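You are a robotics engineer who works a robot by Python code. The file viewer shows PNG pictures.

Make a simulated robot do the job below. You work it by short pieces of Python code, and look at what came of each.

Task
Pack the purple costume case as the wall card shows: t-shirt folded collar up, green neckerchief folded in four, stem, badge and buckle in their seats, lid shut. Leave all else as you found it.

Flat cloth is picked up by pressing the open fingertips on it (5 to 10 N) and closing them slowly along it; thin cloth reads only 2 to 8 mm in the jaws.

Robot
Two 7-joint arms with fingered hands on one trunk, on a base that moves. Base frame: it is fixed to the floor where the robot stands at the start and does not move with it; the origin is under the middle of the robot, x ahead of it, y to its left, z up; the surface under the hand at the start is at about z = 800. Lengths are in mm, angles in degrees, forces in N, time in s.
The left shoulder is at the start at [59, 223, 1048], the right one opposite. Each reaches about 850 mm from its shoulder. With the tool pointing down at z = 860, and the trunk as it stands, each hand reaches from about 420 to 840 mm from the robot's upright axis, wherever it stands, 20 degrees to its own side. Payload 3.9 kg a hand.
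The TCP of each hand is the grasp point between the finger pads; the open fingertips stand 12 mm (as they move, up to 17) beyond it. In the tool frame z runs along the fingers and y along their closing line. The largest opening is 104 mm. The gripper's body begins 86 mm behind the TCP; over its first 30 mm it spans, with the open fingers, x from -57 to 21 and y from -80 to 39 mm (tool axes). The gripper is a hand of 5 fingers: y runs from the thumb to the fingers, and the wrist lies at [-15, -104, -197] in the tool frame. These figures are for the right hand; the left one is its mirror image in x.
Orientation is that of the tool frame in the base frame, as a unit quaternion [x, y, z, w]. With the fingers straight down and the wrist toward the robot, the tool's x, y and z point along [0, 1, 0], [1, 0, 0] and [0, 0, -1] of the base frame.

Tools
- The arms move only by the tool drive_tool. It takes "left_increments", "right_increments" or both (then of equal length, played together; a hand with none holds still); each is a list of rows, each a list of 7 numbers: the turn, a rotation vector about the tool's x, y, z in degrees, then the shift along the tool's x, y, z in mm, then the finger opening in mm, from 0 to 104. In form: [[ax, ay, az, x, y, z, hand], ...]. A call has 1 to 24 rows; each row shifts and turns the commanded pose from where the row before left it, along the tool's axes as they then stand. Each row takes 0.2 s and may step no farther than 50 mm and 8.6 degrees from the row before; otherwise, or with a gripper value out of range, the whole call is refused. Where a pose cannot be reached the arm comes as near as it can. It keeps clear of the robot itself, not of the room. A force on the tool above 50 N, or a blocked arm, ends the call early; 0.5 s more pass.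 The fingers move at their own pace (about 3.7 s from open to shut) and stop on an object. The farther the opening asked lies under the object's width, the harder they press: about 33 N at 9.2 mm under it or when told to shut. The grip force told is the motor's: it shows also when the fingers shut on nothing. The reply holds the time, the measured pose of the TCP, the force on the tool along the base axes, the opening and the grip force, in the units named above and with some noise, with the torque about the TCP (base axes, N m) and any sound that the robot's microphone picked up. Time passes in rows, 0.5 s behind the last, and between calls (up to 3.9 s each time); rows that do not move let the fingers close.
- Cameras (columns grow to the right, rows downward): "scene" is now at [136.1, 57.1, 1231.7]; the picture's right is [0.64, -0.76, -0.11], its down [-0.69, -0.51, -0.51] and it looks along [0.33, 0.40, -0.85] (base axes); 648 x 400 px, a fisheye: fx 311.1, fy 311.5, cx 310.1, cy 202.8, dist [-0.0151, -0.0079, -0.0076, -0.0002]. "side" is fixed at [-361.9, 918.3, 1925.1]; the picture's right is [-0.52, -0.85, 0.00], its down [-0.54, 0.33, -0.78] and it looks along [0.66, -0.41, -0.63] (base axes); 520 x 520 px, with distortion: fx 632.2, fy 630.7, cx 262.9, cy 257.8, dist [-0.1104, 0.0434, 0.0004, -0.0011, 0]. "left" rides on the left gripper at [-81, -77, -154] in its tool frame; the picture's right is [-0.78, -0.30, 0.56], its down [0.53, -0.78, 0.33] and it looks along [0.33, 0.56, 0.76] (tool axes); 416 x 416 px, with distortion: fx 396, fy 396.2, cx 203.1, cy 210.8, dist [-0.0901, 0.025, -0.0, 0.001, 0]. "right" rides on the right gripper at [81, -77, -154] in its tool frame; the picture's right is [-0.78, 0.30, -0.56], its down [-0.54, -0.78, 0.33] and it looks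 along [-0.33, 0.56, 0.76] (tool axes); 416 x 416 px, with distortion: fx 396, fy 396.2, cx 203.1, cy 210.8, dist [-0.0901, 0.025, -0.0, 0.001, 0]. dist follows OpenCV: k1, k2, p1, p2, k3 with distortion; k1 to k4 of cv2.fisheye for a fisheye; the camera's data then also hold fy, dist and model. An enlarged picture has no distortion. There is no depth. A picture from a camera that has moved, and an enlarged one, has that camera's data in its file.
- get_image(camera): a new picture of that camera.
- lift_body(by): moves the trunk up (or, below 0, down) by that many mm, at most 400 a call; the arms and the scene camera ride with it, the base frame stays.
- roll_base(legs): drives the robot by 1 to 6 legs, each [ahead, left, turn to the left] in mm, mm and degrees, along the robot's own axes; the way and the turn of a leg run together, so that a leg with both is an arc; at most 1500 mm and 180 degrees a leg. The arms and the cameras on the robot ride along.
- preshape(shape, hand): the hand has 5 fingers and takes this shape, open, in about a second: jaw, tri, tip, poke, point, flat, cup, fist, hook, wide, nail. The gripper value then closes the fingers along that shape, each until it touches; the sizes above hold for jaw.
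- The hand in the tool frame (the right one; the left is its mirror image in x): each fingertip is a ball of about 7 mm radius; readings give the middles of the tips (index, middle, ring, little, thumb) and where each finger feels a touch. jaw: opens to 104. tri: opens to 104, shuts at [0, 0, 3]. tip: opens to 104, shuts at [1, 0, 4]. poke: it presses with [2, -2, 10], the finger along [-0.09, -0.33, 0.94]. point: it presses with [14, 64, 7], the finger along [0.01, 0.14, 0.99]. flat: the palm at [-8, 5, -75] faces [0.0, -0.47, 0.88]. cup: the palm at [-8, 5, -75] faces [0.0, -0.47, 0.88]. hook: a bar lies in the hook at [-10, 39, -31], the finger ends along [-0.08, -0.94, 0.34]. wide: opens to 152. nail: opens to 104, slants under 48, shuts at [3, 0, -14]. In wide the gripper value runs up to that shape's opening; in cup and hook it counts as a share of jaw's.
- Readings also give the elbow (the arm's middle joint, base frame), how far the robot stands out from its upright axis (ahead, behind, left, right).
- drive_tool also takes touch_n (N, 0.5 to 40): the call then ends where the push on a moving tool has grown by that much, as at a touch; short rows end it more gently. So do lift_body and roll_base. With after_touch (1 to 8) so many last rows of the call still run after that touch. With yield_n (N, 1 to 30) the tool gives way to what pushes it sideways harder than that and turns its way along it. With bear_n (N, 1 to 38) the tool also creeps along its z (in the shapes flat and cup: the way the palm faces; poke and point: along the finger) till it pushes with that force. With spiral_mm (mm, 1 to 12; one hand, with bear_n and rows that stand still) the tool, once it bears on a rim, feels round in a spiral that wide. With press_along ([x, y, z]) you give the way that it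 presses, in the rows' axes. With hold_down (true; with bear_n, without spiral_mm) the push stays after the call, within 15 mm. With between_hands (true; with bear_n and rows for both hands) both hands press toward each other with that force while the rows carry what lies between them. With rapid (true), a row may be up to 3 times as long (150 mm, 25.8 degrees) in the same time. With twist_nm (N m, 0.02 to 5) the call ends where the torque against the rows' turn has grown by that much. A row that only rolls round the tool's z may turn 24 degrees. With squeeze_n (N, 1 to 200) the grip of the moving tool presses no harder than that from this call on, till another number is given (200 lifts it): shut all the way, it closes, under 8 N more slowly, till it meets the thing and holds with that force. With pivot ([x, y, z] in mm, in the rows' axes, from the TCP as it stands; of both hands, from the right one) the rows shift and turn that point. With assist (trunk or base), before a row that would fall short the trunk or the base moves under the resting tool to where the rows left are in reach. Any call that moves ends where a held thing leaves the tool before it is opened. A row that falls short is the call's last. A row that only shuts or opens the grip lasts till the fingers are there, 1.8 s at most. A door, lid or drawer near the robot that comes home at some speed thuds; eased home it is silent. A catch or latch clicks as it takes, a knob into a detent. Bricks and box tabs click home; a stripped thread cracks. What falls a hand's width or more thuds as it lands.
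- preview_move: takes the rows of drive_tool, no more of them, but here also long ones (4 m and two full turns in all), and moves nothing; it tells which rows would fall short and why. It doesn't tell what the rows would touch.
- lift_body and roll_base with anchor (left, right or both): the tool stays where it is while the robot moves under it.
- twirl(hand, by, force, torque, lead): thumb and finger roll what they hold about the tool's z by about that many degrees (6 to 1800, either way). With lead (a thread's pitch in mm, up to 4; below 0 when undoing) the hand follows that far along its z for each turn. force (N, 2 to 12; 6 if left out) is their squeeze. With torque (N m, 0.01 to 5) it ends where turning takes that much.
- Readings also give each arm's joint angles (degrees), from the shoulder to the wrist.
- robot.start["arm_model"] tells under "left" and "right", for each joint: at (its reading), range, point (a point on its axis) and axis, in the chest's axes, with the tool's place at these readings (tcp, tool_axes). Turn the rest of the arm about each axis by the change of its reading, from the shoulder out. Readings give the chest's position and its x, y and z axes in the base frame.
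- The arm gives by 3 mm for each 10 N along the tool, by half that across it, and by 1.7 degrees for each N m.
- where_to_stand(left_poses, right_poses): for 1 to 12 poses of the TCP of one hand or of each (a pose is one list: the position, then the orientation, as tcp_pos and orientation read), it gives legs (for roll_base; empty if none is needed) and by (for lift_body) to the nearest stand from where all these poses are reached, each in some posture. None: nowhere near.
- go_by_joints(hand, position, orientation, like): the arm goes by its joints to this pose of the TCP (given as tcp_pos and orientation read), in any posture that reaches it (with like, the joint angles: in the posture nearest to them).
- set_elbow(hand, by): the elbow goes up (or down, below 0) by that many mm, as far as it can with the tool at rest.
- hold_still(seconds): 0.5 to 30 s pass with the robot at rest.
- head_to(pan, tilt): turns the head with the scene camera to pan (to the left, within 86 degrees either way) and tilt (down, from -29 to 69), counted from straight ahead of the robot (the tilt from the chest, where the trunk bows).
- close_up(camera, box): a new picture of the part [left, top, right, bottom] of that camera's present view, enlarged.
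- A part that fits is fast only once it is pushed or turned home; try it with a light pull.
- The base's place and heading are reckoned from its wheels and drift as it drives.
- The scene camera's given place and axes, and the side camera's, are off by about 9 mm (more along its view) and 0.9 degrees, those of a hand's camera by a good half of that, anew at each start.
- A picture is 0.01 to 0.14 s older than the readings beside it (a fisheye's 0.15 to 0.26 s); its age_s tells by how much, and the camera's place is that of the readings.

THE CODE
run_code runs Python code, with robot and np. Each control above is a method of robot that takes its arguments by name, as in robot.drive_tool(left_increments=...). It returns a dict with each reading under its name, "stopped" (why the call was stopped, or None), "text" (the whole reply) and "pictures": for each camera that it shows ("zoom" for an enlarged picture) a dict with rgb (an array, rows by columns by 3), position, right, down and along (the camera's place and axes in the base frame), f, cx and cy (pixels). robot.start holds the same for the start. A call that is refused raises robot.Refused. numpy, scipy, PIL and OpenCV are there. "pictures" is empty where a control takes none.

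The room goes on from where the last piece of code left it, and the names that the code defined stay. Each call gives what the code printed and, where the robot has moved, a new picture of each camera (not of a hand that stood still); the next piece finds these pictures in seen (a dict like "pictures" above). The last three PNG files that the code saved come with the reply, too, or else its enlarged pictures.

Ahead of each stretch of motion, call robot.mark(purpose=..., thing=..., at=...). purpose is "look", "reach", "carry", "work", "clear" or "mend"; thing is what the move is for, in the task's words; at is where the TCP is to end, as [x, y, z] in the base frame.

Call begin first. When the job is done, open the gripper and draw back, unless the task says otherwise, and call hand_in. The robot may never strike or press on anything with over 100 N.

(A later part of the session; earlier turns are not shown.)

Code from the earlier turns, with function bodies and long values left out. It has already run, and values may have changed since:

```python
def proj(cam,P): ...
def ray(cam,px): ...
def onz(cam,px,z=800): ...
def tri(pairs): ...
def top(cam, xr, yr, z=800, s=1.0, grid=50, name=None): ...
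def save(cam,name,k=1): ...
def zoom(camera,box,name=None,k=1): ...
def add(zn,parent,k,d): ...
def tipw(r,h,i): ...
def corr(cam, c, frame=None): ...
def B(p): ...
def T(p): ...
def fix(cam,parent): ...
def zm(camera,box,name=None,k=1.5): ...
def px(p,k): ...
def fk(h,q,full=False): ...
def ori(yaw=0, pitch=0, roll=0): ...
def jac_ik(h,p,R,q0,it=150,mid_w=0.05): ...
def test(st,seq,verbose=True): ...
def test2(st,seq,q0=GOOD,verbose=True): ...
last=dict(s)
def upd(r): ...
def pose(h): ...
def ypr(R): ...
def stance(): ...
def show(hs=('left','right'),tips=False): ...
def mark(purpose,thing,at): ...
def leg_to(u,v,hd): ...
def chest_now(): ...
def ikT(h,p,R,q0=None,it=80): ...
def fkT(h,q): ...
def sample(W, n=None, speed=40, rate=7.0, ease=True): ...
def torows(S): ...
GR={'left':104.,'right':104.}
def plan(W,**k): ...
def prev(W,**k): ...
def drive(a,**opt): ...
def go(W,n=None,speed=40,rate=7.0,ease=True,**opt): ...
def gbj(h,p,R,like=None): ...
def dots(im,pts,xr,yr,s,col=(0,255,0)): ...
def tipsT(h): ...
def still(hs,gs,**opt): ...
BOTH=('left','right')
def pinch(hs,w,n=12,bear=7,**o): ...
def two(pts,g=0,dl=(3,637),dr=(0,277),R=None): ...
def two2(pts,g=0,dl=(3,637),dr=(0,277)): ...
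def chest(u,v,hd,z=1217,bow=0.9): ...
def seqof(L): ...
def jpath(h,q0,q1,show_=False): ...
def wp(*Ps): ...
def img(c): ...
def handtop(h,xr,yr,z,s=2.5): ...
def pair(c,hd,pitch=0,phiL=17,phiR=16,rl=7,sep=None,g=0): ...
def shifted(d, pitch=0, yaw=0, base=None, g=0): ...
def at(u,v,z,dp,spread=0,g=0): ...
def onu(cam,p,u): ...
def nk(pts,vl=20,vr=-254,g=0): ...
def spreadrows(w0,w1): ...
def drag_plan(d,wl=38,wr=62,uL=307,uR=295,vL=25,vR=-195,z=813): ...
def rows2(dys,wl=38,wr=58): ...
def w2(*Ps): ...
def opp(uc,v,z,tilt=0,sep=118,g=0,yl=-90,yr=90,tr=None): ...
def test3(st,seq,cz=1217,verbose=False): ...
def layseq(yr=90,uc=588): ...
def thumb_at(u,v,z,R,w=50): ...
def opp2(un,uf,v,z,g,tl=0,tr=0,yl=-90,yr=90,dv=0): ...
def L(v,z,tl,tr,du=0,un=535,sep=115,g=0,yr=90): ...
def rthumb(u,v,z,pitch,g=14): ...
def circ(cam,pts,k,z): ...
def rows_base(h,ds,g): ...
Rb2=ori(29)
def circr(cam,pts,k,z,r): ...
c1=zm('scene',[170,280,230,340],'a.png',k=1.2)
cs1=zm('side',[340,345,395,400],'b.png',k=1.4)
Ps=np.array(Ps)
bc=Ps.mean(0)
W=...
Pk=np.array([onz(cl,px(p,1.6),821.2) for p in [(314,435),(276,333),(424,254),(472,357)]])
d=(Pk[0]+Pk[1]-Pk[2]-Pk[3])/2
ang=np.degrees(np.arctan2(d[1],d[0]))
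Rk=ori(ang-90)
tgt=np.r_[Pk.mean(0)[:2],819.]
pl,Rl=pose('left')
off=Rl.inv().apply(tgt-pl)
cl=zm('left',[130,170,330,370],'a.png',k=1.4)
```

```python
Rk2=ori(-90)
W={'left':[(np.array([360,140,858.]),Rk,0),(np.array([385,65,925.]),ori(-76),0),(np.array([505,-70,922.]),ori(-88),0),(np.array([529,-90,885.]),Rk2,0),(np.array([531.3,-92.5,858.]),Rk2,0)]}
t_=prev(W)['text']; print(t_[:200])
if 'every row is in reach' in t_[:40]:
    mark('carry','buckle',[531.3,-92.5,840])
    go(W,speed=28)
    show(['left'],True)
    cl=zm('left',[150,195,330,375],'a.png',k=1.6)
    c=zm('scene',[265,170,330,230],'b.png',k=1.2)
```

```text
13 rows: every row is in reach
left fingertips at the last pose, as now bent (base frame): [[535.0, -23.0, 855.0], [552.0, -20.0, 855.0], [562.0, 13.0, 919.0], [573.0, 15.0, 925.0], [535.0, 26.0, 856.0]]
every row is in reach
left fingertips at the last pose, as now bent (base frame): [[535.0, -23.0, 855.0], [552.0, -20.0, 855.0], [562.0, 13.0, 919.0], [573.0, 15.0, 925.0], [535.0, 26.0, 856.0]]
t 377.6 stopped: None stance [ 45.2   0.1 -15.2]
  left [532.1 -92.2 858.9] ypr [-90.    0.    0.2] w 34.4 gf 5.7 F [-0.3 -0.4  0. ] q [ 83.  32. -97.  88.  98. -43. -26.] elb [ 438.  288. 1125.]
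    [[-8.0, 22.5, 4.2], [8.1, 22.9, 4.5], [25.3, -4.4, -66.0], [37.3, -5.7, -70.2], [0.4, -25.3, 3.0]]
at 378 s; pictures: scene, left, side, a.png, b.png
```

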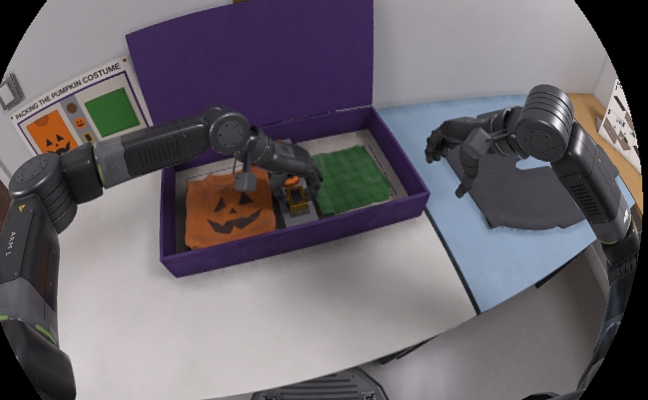

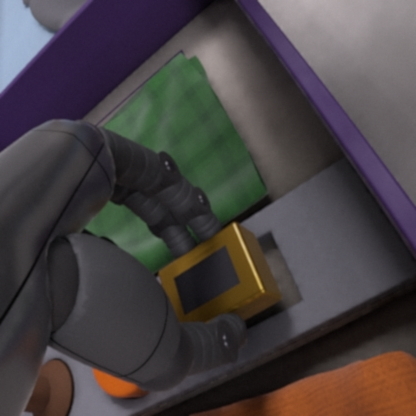

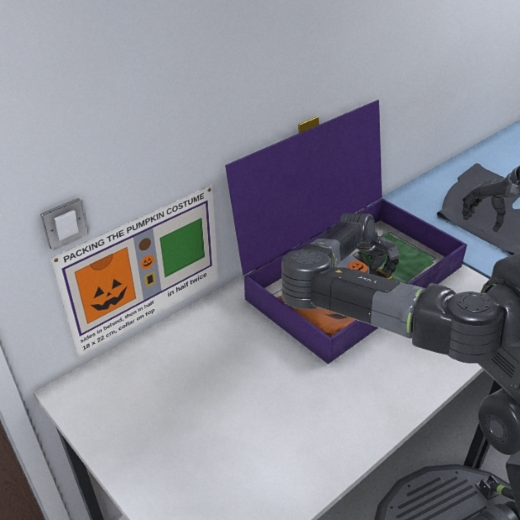

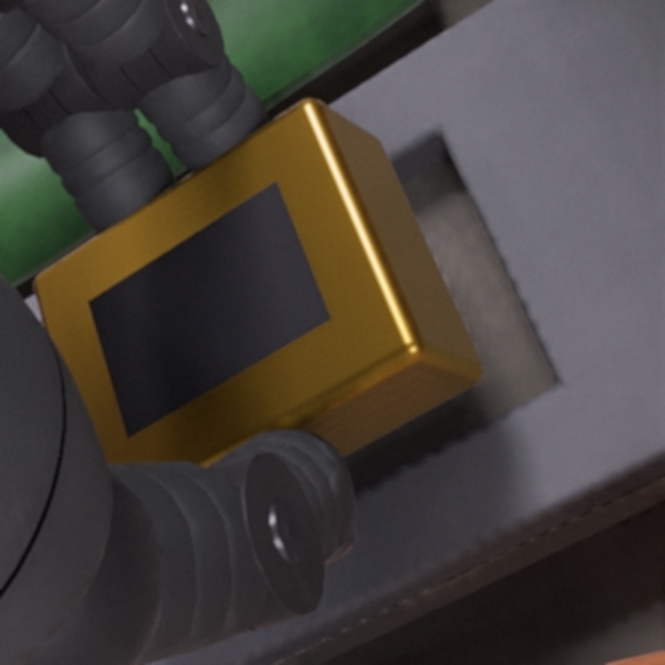

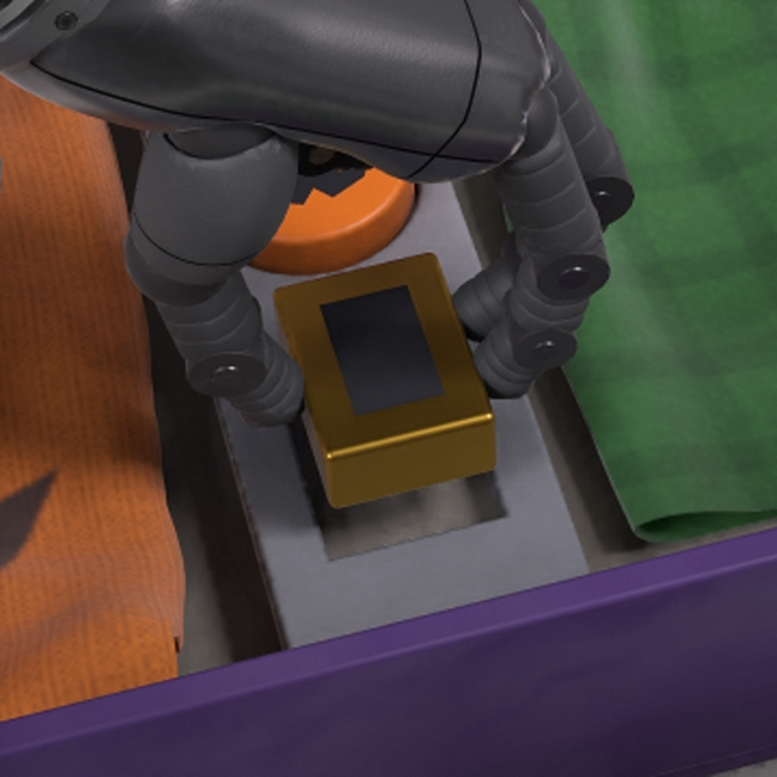

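```python
pl,Rl=pose('left'); zb=pl[2]-18.1
print('hand buckle bottom NL,NR',[np.round(onz(cl,px(p,1.6),zb+0.5),1) for p in [(485,377),(379,135)]])
print('hand seat NL,NR',[np.round(onz(cl,px(p,1.6),829.7),1) for p in [(565,385),(441,124)]])
print('scene buckle bottom',[np.round(onz(c,px(p,1.2),zb+0.5),1) for p in [(333,509),(497,469)]])
print('scene seat',[np.round(onz(c,px(p,1.2),829.7),1) for p in [(329,562),(508,518)]])
Pk=np.array([onz(cl,px(p,1.6),zb+20.2) for p in [(127,437),(89,301),(276,183),(330,319)]]); d=(Pk[0]+Pk[1]-Pk[2]-Pk[3])/2
print(Pk.mean(0),np.degrees(np.arctan2(d[1],d[0])))
d=onz(cl,px((355,495),1.6),829.7)-onz(cl,px((565,385),1.6),829.7); print('seat dir',np.degrees(np.arctan2(d[1],d[0])))
```

```text
hand buckle bottom NL,NR [array([507.2, -74. , 841.3]), array([ 507.1, -111. ,  841.3])]
hand seat NL,NR [array([501.6, -72.1, 829.7]), array([ 501.5, -113.6,  829.7])]
scene buckle bottom [array([510.6, -77.5, 841.3]), array([ 510.7, -114.3,  841.3])]
scene seat [array([505.3, -74.4, 829.7]), array([ 505.3, -114.9,  829.7])]
[531.6 -92.1 861. ] 0.2101597852759543
seat dir 0.10194896761771627
at 378 s; pictures: none, as the robot has not moved
```

```python
mark('carry','buckle',[528.6,-92,840])
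drive(rows_base('left',[(-3.4,0.3,-3),(0,0,-4),(0,0,-3),(0,0,-3),(0,0,-3),(0,0,-2),(0,0,-1.5)],0),touch_n=2.5)
show(['left'],True)
cl=zm('left',[150,195,330,375],'a.png',k=1.6)
c=zm('scene',[265,170,330,230],'b.png',k=1.2)
```

```text
STOPPED stopped in row 7 (left hand): the force on the tool changed by as much as was asked; the commanded pose now lies on the row's line, as far along as the tool got
t 379.6 stopped: stopped in row 7 (left hand): the force on the tool changed by as much as was asked; the commanded pose now lies on the row's line, as far along as the tool got stance [ 45.2   0.1 -15.2]
  left [527.7 -92.  841.8] ypr [-90.    0.    0.1] w 34.2 gf 6.3 F [-0.2 -1.   0.5] q [ 82.  32. -99.  88.  97. -41. -26.] elb [ 437.  286. 1120.]
    [[-8.0, 22.5, 4.2], [8.0, 23.2, 2.7], [25.3, -4.4, -66.0], [37.3, -5.7, -70.2], [0.4, -25.3, 3.0]]
at 380 s; pictures: scene, left, side, a.png, b.png
```

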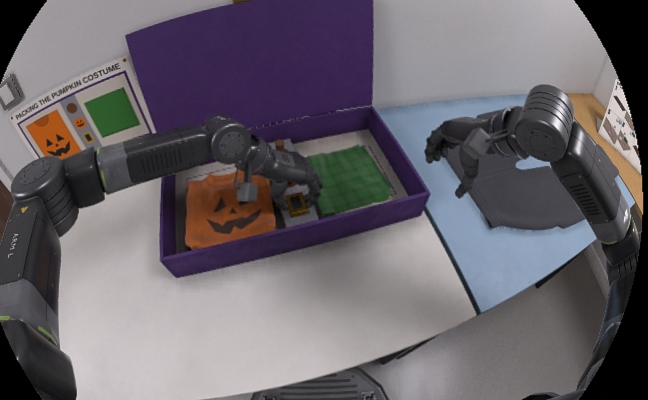

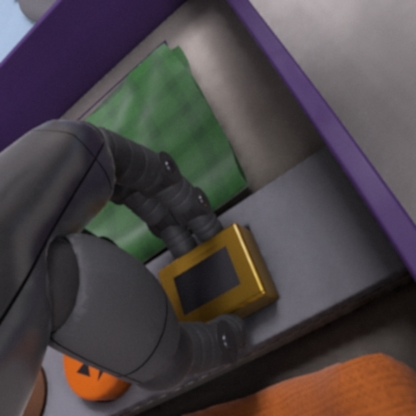

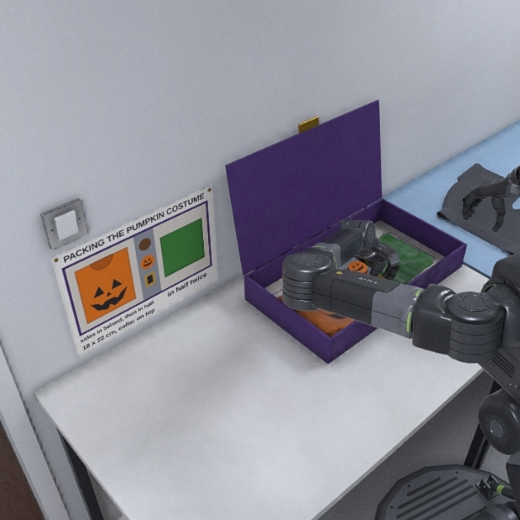

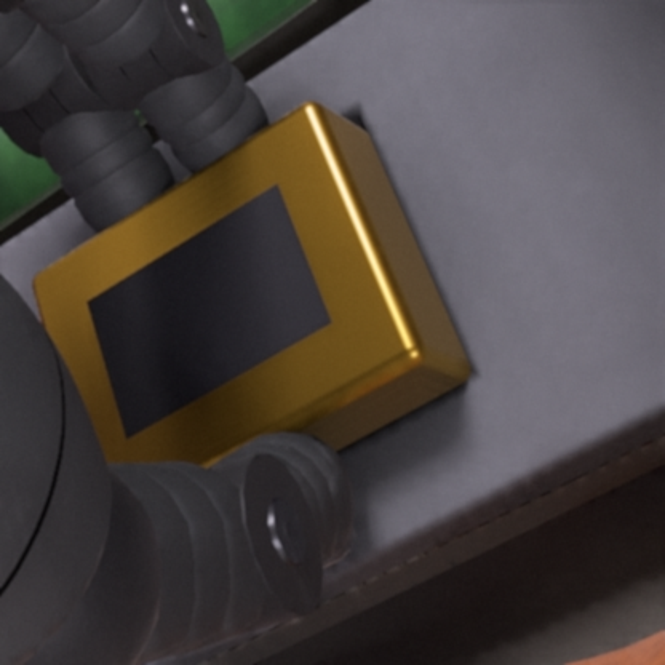

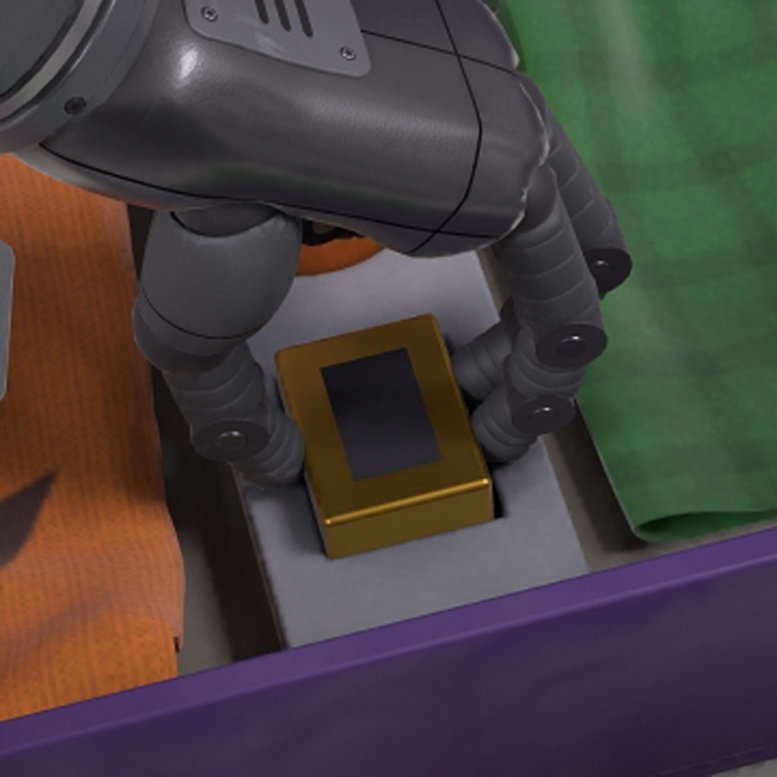

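```python
mark('clear','buckle',[520,-30,990])
drive(rows_base('left',[(0,0,0.8)],47)); GR['left']=47
pl,Rl=pose('left')
go({'left':[(pl+[0,0,35],Rk2,50),(np.array([520,-40,1000.]),ori(-85,10),60)]},speed=30)
show(['left'])
c=zm('scene',[150,100,440,285],'a.png',k=1.6)
cs=zm('side',[215,85,480,370],'b.png',k=1.9)
```

```text
t 383.8 stopped: None stance [ 45.2   0.1 -15.2]
  left [519.6 -40.2 999.6] ypr [-85.1  10.    0.1] w 60.4 gf 0.1 F [ 0.1 -0.6  0.3] q [ 92.  49. -89. 106. 104. -45. -20.] elb [ 405.  377. 1173.]
at 384 s; pictures: scene, left, side, a.png, b.png
```

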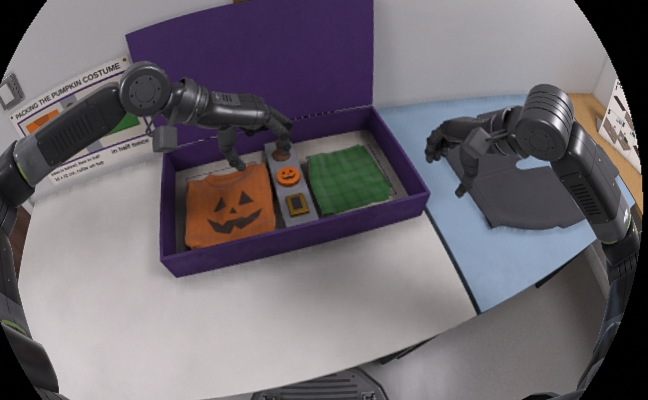

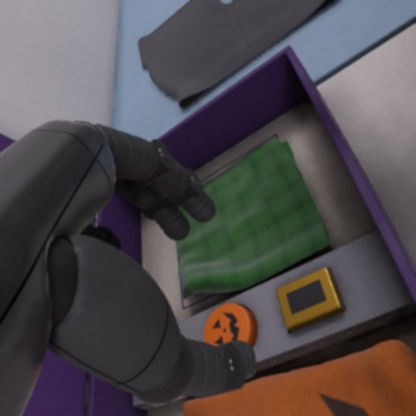

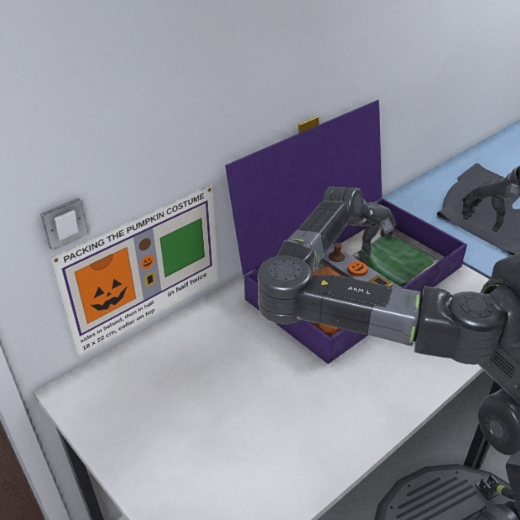

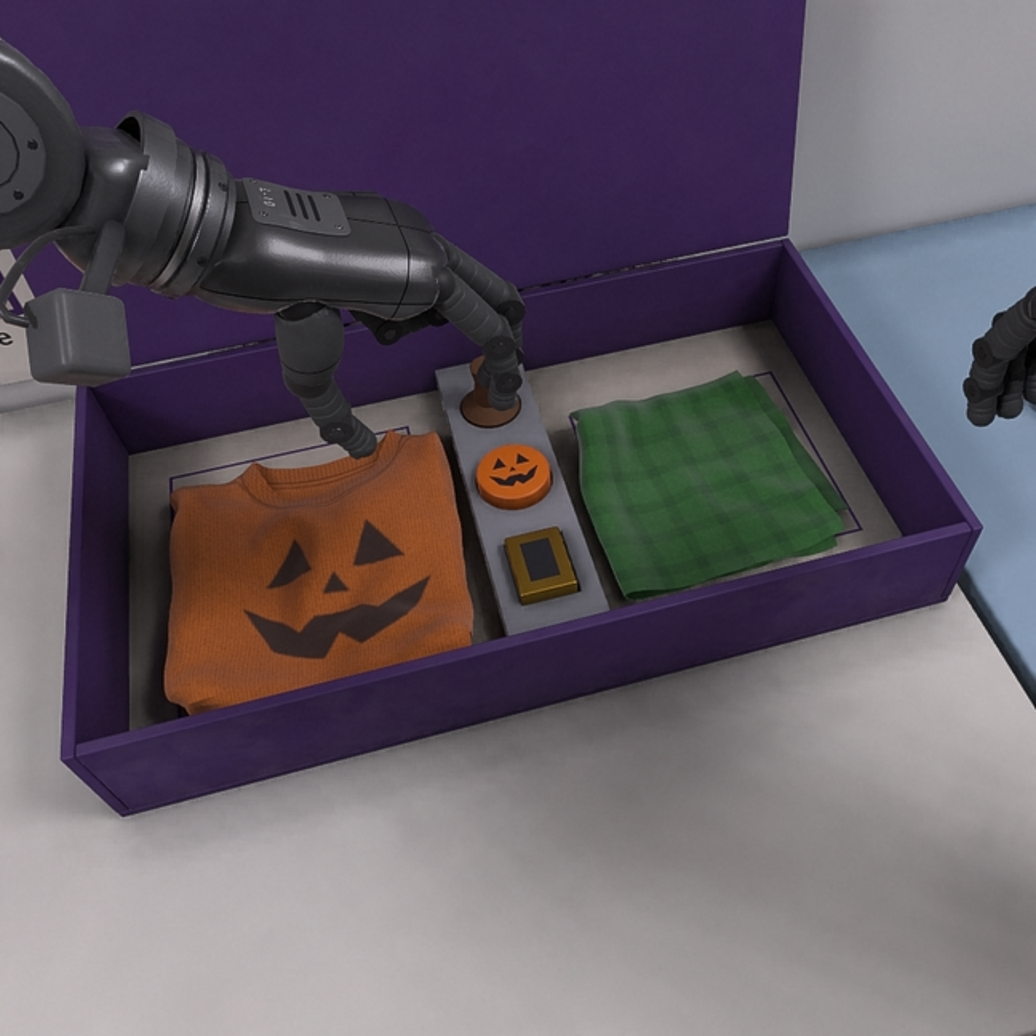

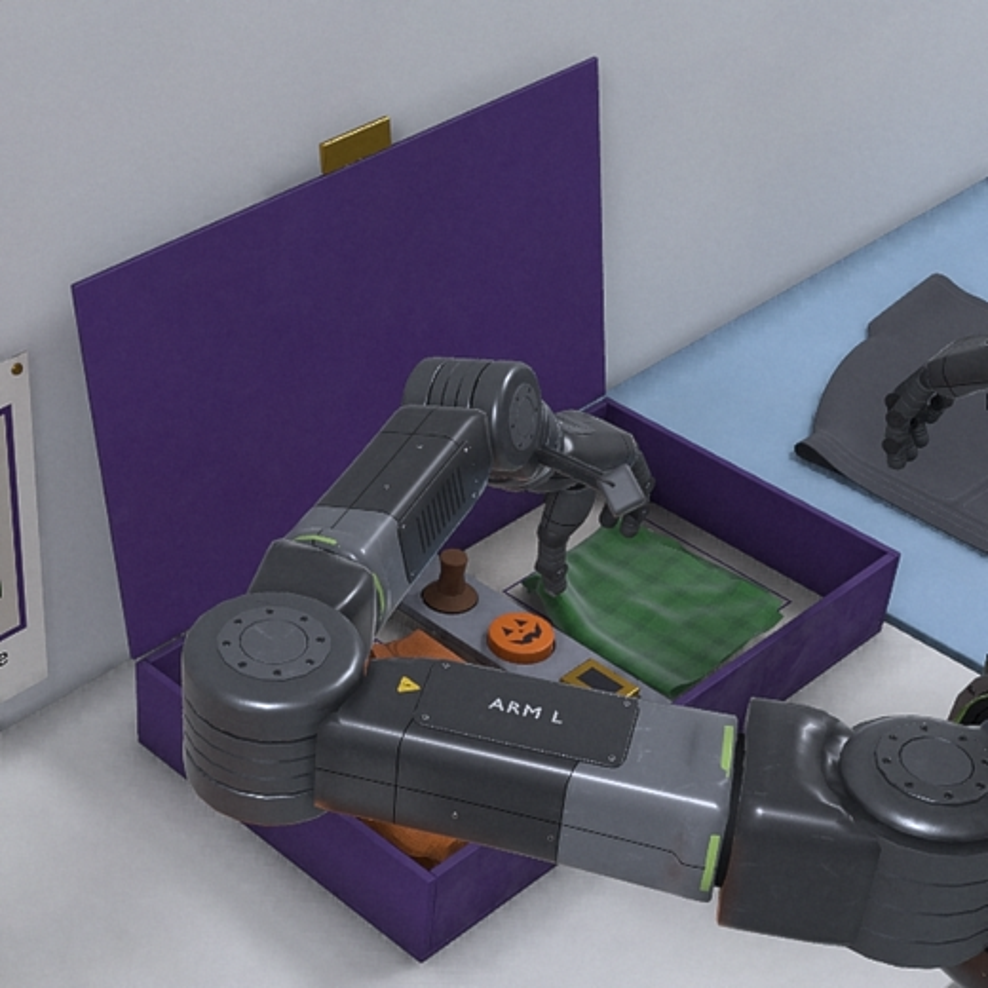

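```python
mark('look','lid',[790,-83,1200])
upd(robot.head_to(pan=6,tilt=30))
cs=zm('side',[285,100,335,150],'b.png',k=1.4)
```

```text
at 385 s; pictures: scene, side, b.png
```

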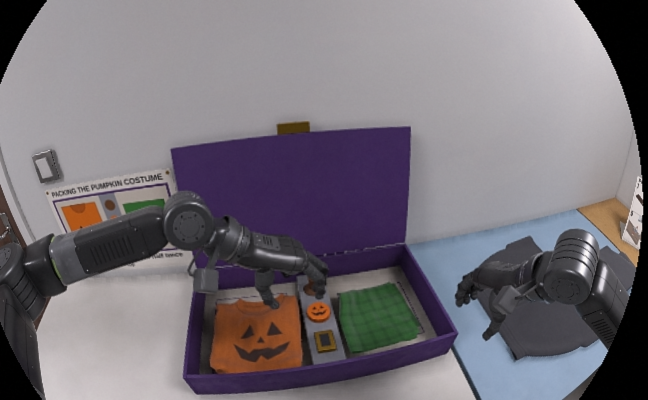

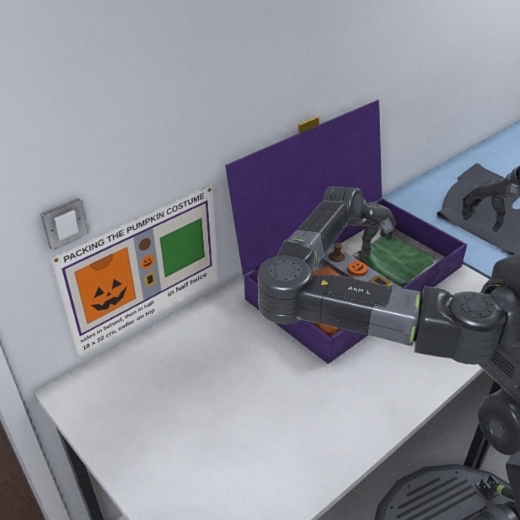

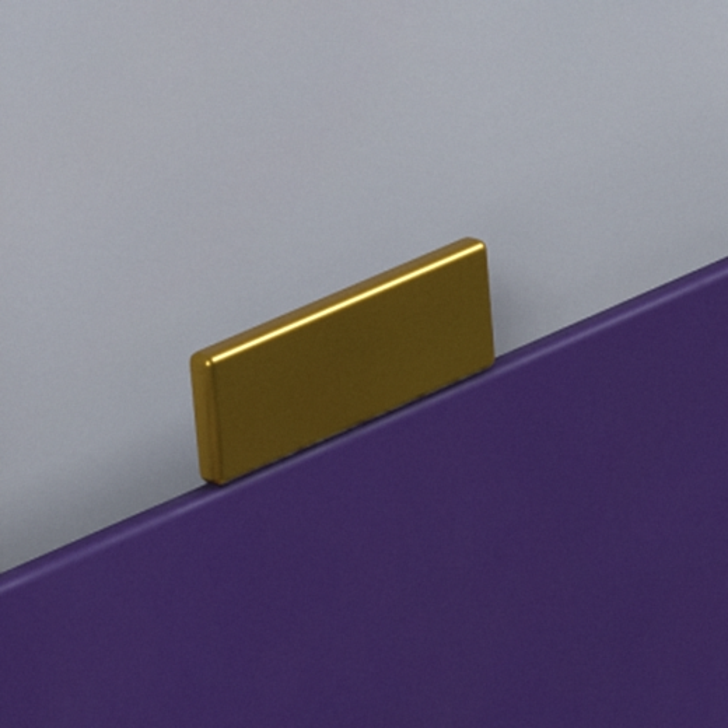

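```python
ct=zm('scene',[265,100,325,160],'a.png',k=1.2)
cL=zm('scene',[160,110,430,290],'b.png',k=1.6)
csL=zm('side',[215,85,400,295],'c.png',k=1.9)
```

```text
at 385 s; pictures: a.png, b.png, c.png
```

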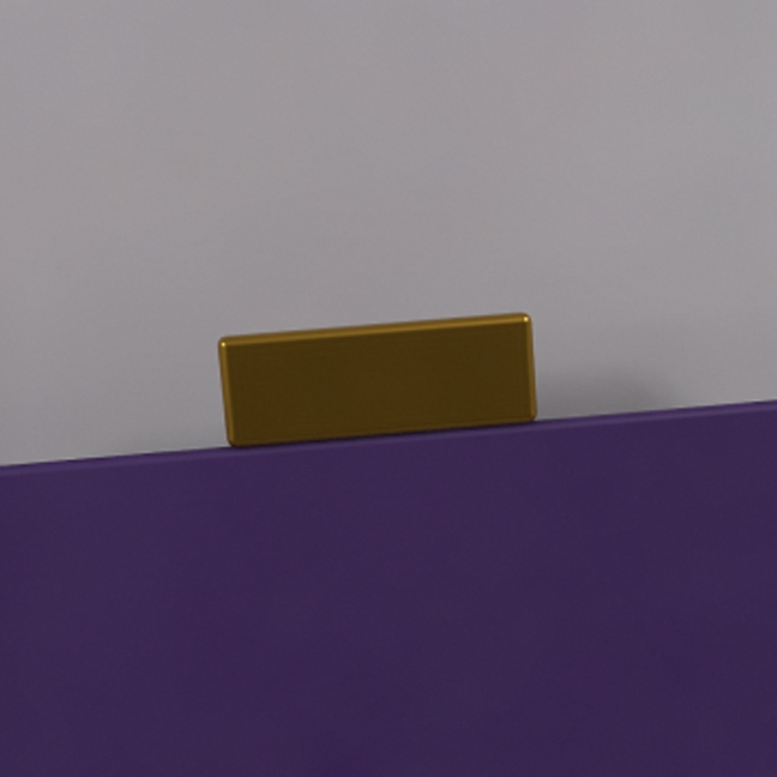

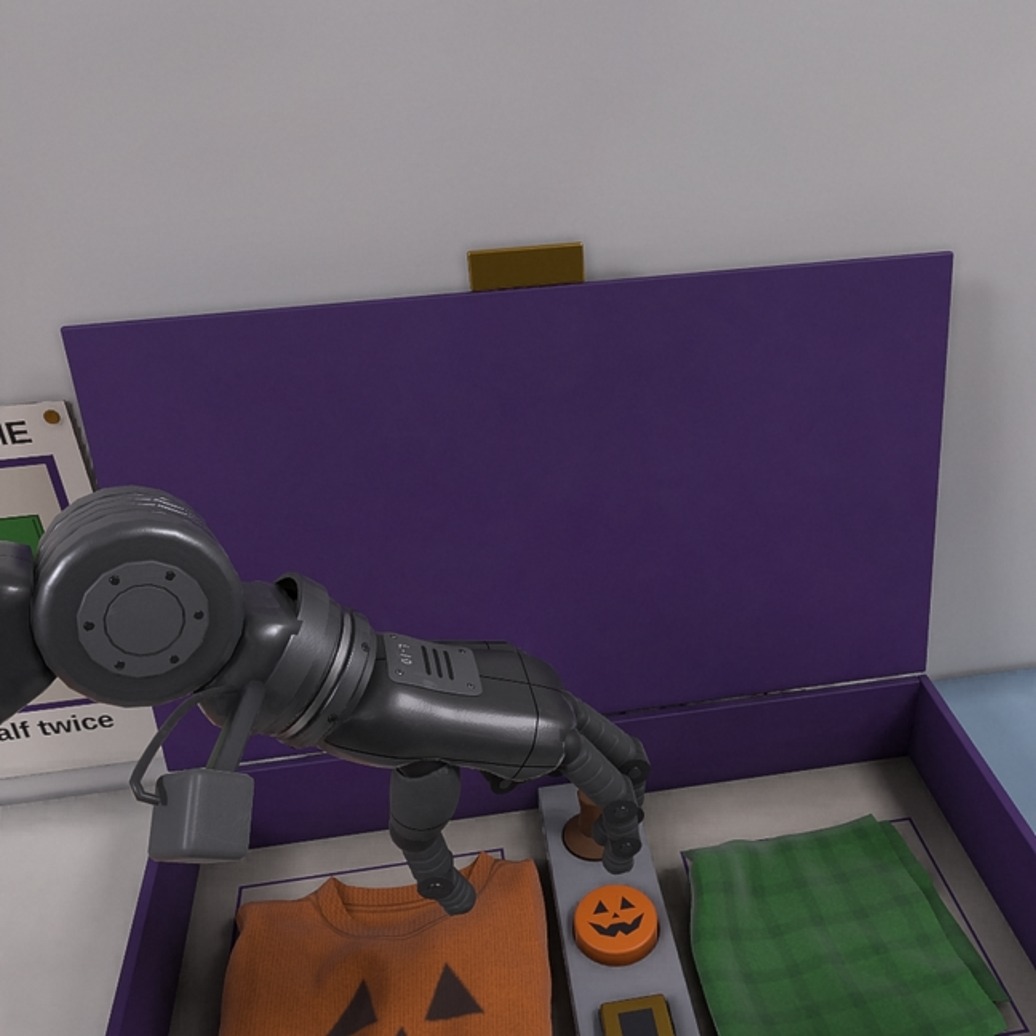

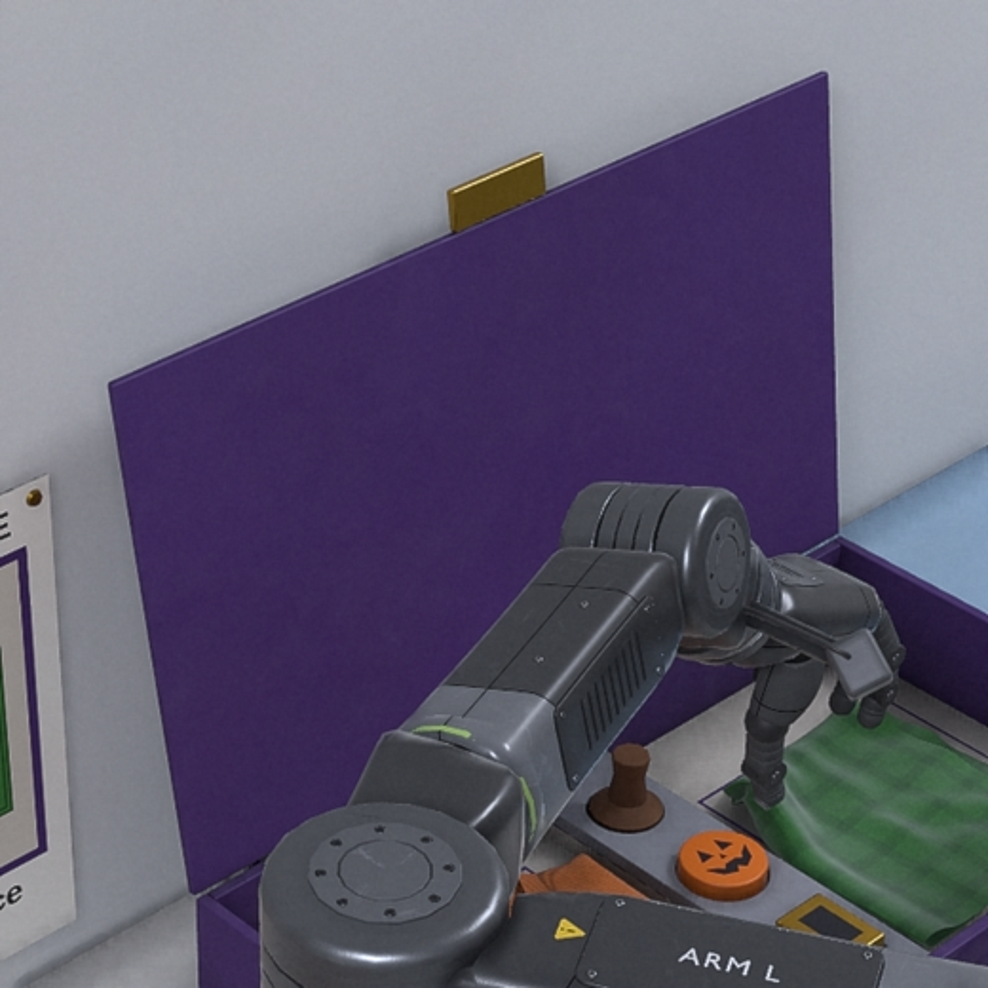

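```python
for n,a,b in [('tabTL',(224,344),(211,361)),('tabTR',(527,319),(484,246)),('tabBL',(233,445),(219,484)),('tabBR',(534,419),(494,362))]:
    print(n,tri([(ct,px(a,1.2)),(cs,px(b,1.4))]))
for n,a,b in [('lidTL',(62,330),(112,386)),('lidTR',(952,255),(828,75)),('lidBR',(925,671),(839,534)),('rimBR',(929,677),(841,540)),('pin',(52,416),(35,497)),('cardTR',(64,402),(48,476))]:
    print(n,tri([(cL,px(a,1.6)),(csL,px(b,1.9))]))
```

```text
tabTL (array([ 801.7,  -46.8, 1208.1]), [2.4, 2.4])
tabTR (array([ 800.9, -113.2, 1208.4]), [2.6, 2.6])
tabBL (array([ 798.5,  -46.6, 1186.3]), [2.7, 2.7])
tabBR (array([ 797.3, -113.6, 1187.1]), [2.5, 2.5])
lidTL (array([ 800.2,  188.8, 1183.2]), [2.0, 2.0])
lidTR (array([ 792.7, -344.5, 1186.4]), [2.7, 2.7])
lidBR (array([ 745.2, -348.6,  890.1]), [4.4, 4.4])
rimBR (array([ 746.4, -353.4,  882.7]), [4.3, 4.3])
pin (array([ 828.5,  219.4, 1118.6]), [2.4, 2.4])
cardTR (array([ 828.9,  210.1, 1127. ]), [2.4, 2.4])
at 385 s; pictures: none, as the robot has not moved
```

```python
cl=zm('left',[230,20,416,330],'a.png',k=2.0)
cr=zm('right',[60,20,300,330],'b.png',k=2.0)
```

```text
at 385 s; pictures: a.png, b.png
```

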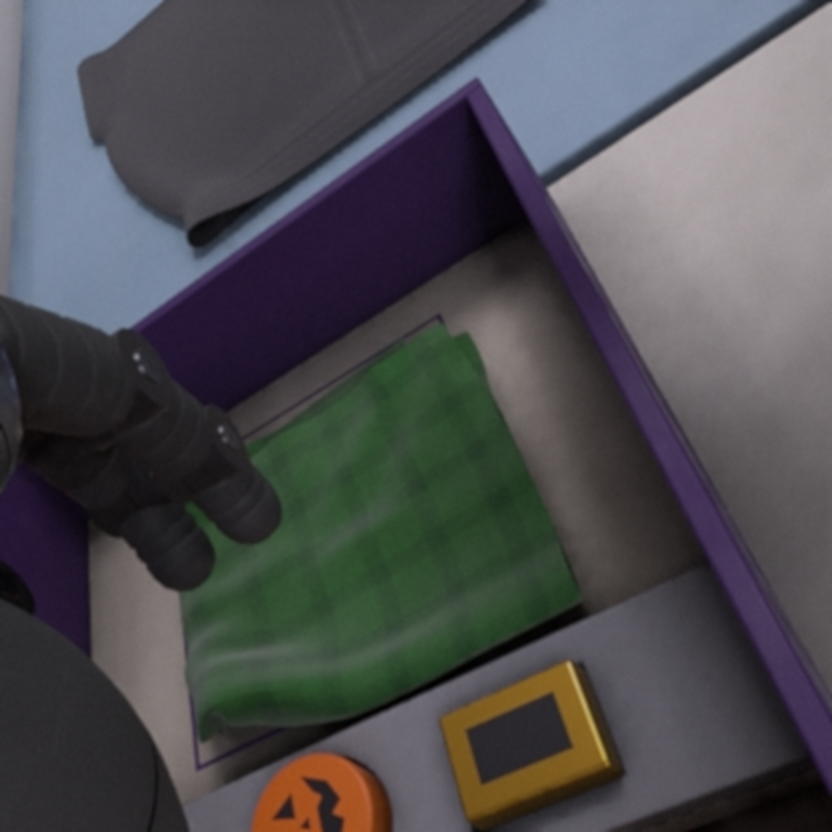

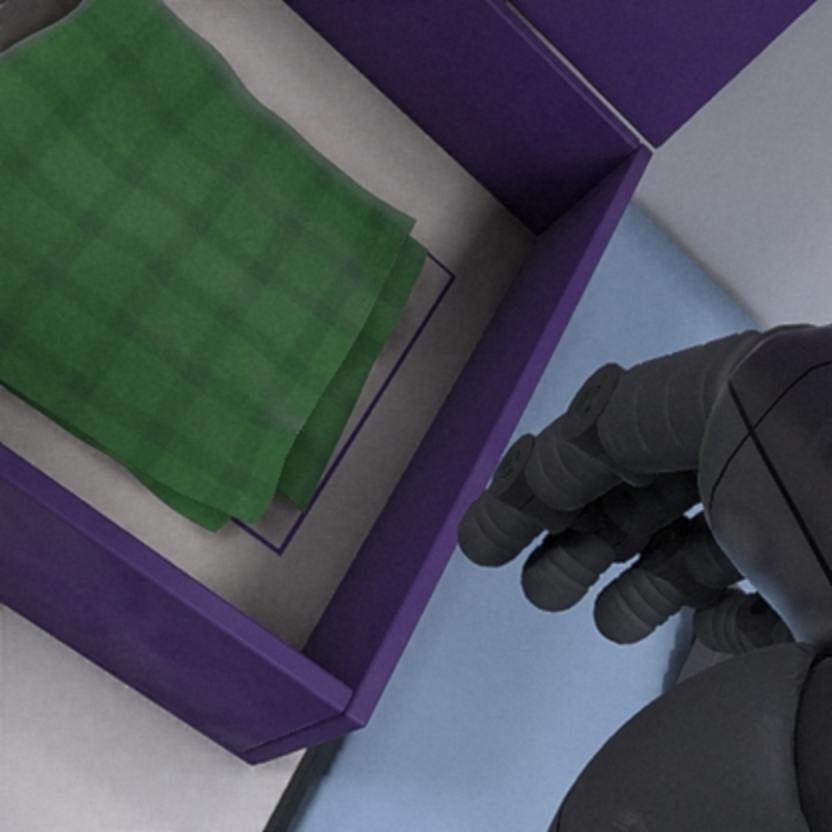

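```python
print('front right rim corner',tri([(cl,px((479,78),2)),(cr,px((365,727),2))]))
for z in (880,883):
    print(z,'left cam front outer edge',[np.round(onz(cl,px(p,2),z),1) for p in [(600,295),(715,510),(815,700)]],'right cam corner',np.round(onz(cr,px((365,727),2),z),1),'back corner',np.round(onz(cr,px((654,152),2),z),1))
print('bottom corner',np.round(onz(cr,px((252,765),2),801),1))
print('lid lower corner',onu(cr,px((657,148),2),748))
# neckerchief corners
for n,a,b in [('near top',(441,322),(262,523)),('near bottom',(468,333),(217,533))]:
    print(n,tri([(cl,px(a,2)),(cr,px(b,2))]))
```

```text
front right rim corner (array([ 441.7, -353.9,  879.9]), [0.1, 0.1])
880 left cam front outer edge [array([ 441.5, -204.3,  880. ]), array([ 442.6, -110.7,  880. ]), array([443.5, -52.2, 880. ])] right cam corner [ 441.8 -353.9  880. ] back corner [ 753.4 -354.3  880. ]
883 left cam front outer edge [array([ 441.5, -201.2,  883. ]), array([ 442.5, -108.8,  883. ]), array([443.4, -51. , 883. ])] right cam corner [ 440.5 -352.8  883. ] back corner [ 748.5 -353.2  883. ]
bottom corner [ 441.4 -352.4  801. ]
lid lower corner [ 748.  -352.6  885.8]
near top (array([ 509.5, -306.8,  816.8]), [1.2, 1.2])
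near bottom (array([ 500.3, -296.9,  810.5]), [0.1, 0.1])
at 385 s; pictures: none, as the robot has not moved
```

```python
HG=np.array([750.,882.]); VT=-83.
def lidpose(th,dn=0,dr=0,g=None,HGx=None):
    Hh=HG if HGx is None else HGx
    f=np.clip((99-th)/99,0,1)
    p=45+13*f; yaw=-40*np.clip((f-0.25)/0.65,0,1)
    R=ori(yaw,p); y=R.apply([0,1,0]); z=R.apply([0,0,1])
    t=np.radians(th); er=np.array([-np.cos(t),0,np.sin(t)]); n=np.array([np.sin(t),0,np.cos(t)])
    w=float(np.interp(th,[0,72,80,90,99],[13,13,16,20,25])) if g is None else g
    D=w+14.6
    rm=319-abs(D*(y@er))/2+dr
    nm=-7.5+D*(y@n)/2+dn
    mid=np.array([Hh[0],VT,Hh[1]])+rm*er+nm*n
    return (mid-3.5*z,R,w)
ths=[99,90,80,70,60,50,40,30,20,10,0]
for th in ths:
    p,R,w=lidpose(th); print(th,np.round(p),np.round(ypr(R)),w,'fingers',np.round(p+R.apply([0,w/2+7.3,4])),'thumb',np.round(p+R.apply([0,-w/2-7.3,3])))
p0,R0,_=lidpose(99)
app=[(np.array([590,-65,1150.]),ori(-40,32),50),(np.array([735,-82,1225.]),R0,36)]
pre=[(p0+[-3,0,36],R0,34),(p0,R0,30)]
Wl=app+pre+[lidpose(th) for th in ths[1:]]
a=plan({'left':Wl},n=24)
print(robot.preview_move(**a)['text'][:400])
```

```text
99 [ 799.  -83. 1183.] [ 0. 45.  0.] 25.0 fingers [ 816.  -83. 1194.] thumb [ 787.  -83. 1167.]
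90 [ 752.  -83. 1191.] [ 0. 46.  0.] 20.0 fingers [ 767.  -83. 1201.] thumb [ 742.  -83. 1176.]
80 [ 698.  -83. 1190.] [ 0. 47.  0.] 16.0 fingers [ 711.  -83. 1199.] thumb [ 690.  -83. 1177.]
70 [ 645.  -83. 1179.] [-3. 49.  0.] 13.0 fingers [ 657.  -83. 1187.] thumb [ 638.  -83. 1167.]
60 [ 595.  -83. 1159.] [-9. 50.  0.] 13.0 fingers [ 607.  -84. 1167.] thumb [ 588.  -82. 1147.]
50 [ 549.  -82. 1130.] [-15.  51.   0.] 13.0 fingers [ 560.  -85. 1138.] thumb [ 543.  -81. 1117.]
40 [ 508.  -82. 1093.] [-21.  53.   0.] 13.0 fingers [ 518.  -86. 1102.] thumb [ 502.  -80. 1080.]
30 [ 475.  -82. 1048.] [-28.  54.  -0.] 13.0 fingers [ 485.  -87. 1057.] thumb [ 470.  -79. 1035.]
20 [452. -81. 997.] [-34.  55.   0.] 13.0 fingers [ 461.  -88. 1006.] thumb [447. -78. 984.]
10 [438. -81. 943.] [-40.  57.   0.] 13.0 fingers [446. -88. 953.] thumb [434. -78. 930.]
0 [434. -81. 888.] [-40.  58.   0.] 13.0 fingers [443. -88. 898.] thumb [431. -78. 875.]
every row is in reach
left fingertips at the last pose, as now bent (base frame): [[430.0, -11.0, 924.0], [439.0, 5.0, 924.0], [405.0, 42.0, 868.0], [405.0, 55.0, 865.0], [448.0, -11.0, 851.0]]
at 385 s; pictures: scene, side
```

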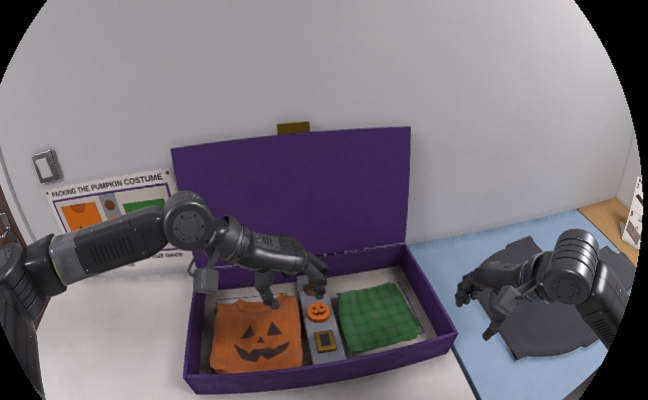

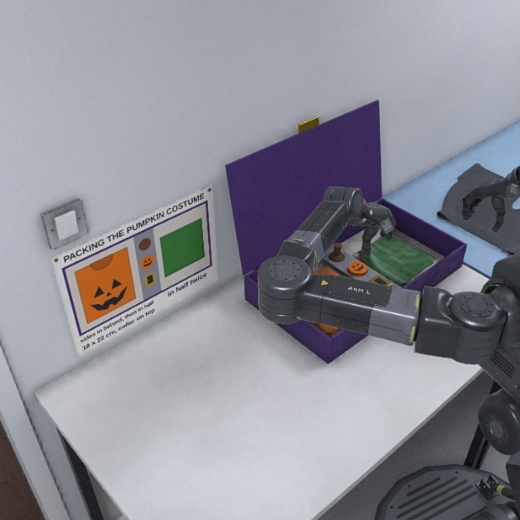

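```python
pr,Rr=pose('right')
W={'left':app,'right':[(pr+[-25,-20,0],Rr,68),(pr+[-55,-45,0],Rr,68)]}
t_=prev(W)['text']; print(t_[:120])
mark('reach','lid',p0)
if 'every row is in reach' in t_[:40]:
    go(W,speed=36)
    show(BOTH,True)
    cl=zm('left',[100,100,416,416],'a.png',k=2)
```

```text
22 rows: every row is in reach
left fingertips at the last pose, as now bent (base frame): [[769.0, 44.0, 1248.0], [765.0, 62.0, 1248.0], [690.0, 65.0, 1259.0], [683.0, 74.0, 1263.0], [714.0, 43.0, 1196.0]]
right fingertips at the last pose, as now bent (base frame): [[452.0, -290.0, 984.0], [456.0, -306.0, 984.0], [460.0, -323.0, 987.0], [467.0, -337.0, 1001.0], [373.0, -317.0, 985.0]]
every row is in reach
left fingertips at the last pose, as now bent (base frame): [[769.0, 44.0, 1248.0], [765.0, 62.0, 
t 390.7 stopped: None stance [ 45.2   0.1 -15.2]
  left [ 735.6  -81.2 1224.7] ypr [ 0.1 -0.   0.1] w 36.1 gf 0.0 F [-0.1 -0.8 -0.2] q [ 76.   7. -41.  83. -12. -83.  46.] elb [ 437.  151. 1096.]
    [[-9.1, 25.2, 3.9], [8.8, 25.2, 4.1], [26.2, -7.4, -54.4], [36.5, -7.7, -61.7], [-0.2, -25.9, 3.2]]
  right [ 354.  -373.5  987.3] ypr [  4.7 -45.3   0.1] w 66.1 gf 0.1 F [-0.4 -0.2  0.6] q [ 46.  76. -36. 131.  70. -71.  31.] elb [  -4. -546. 1120.]
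    [[6.0, 40.8, 4.3], [-10.9, 41.3, 3.7], [-28.2, 41.0, 1.0], [-42.9, 43.7, -12.9], [0.4, -42.1, 3.2]]
at 391 s; pictures: scene, right, left, side, a.png
```

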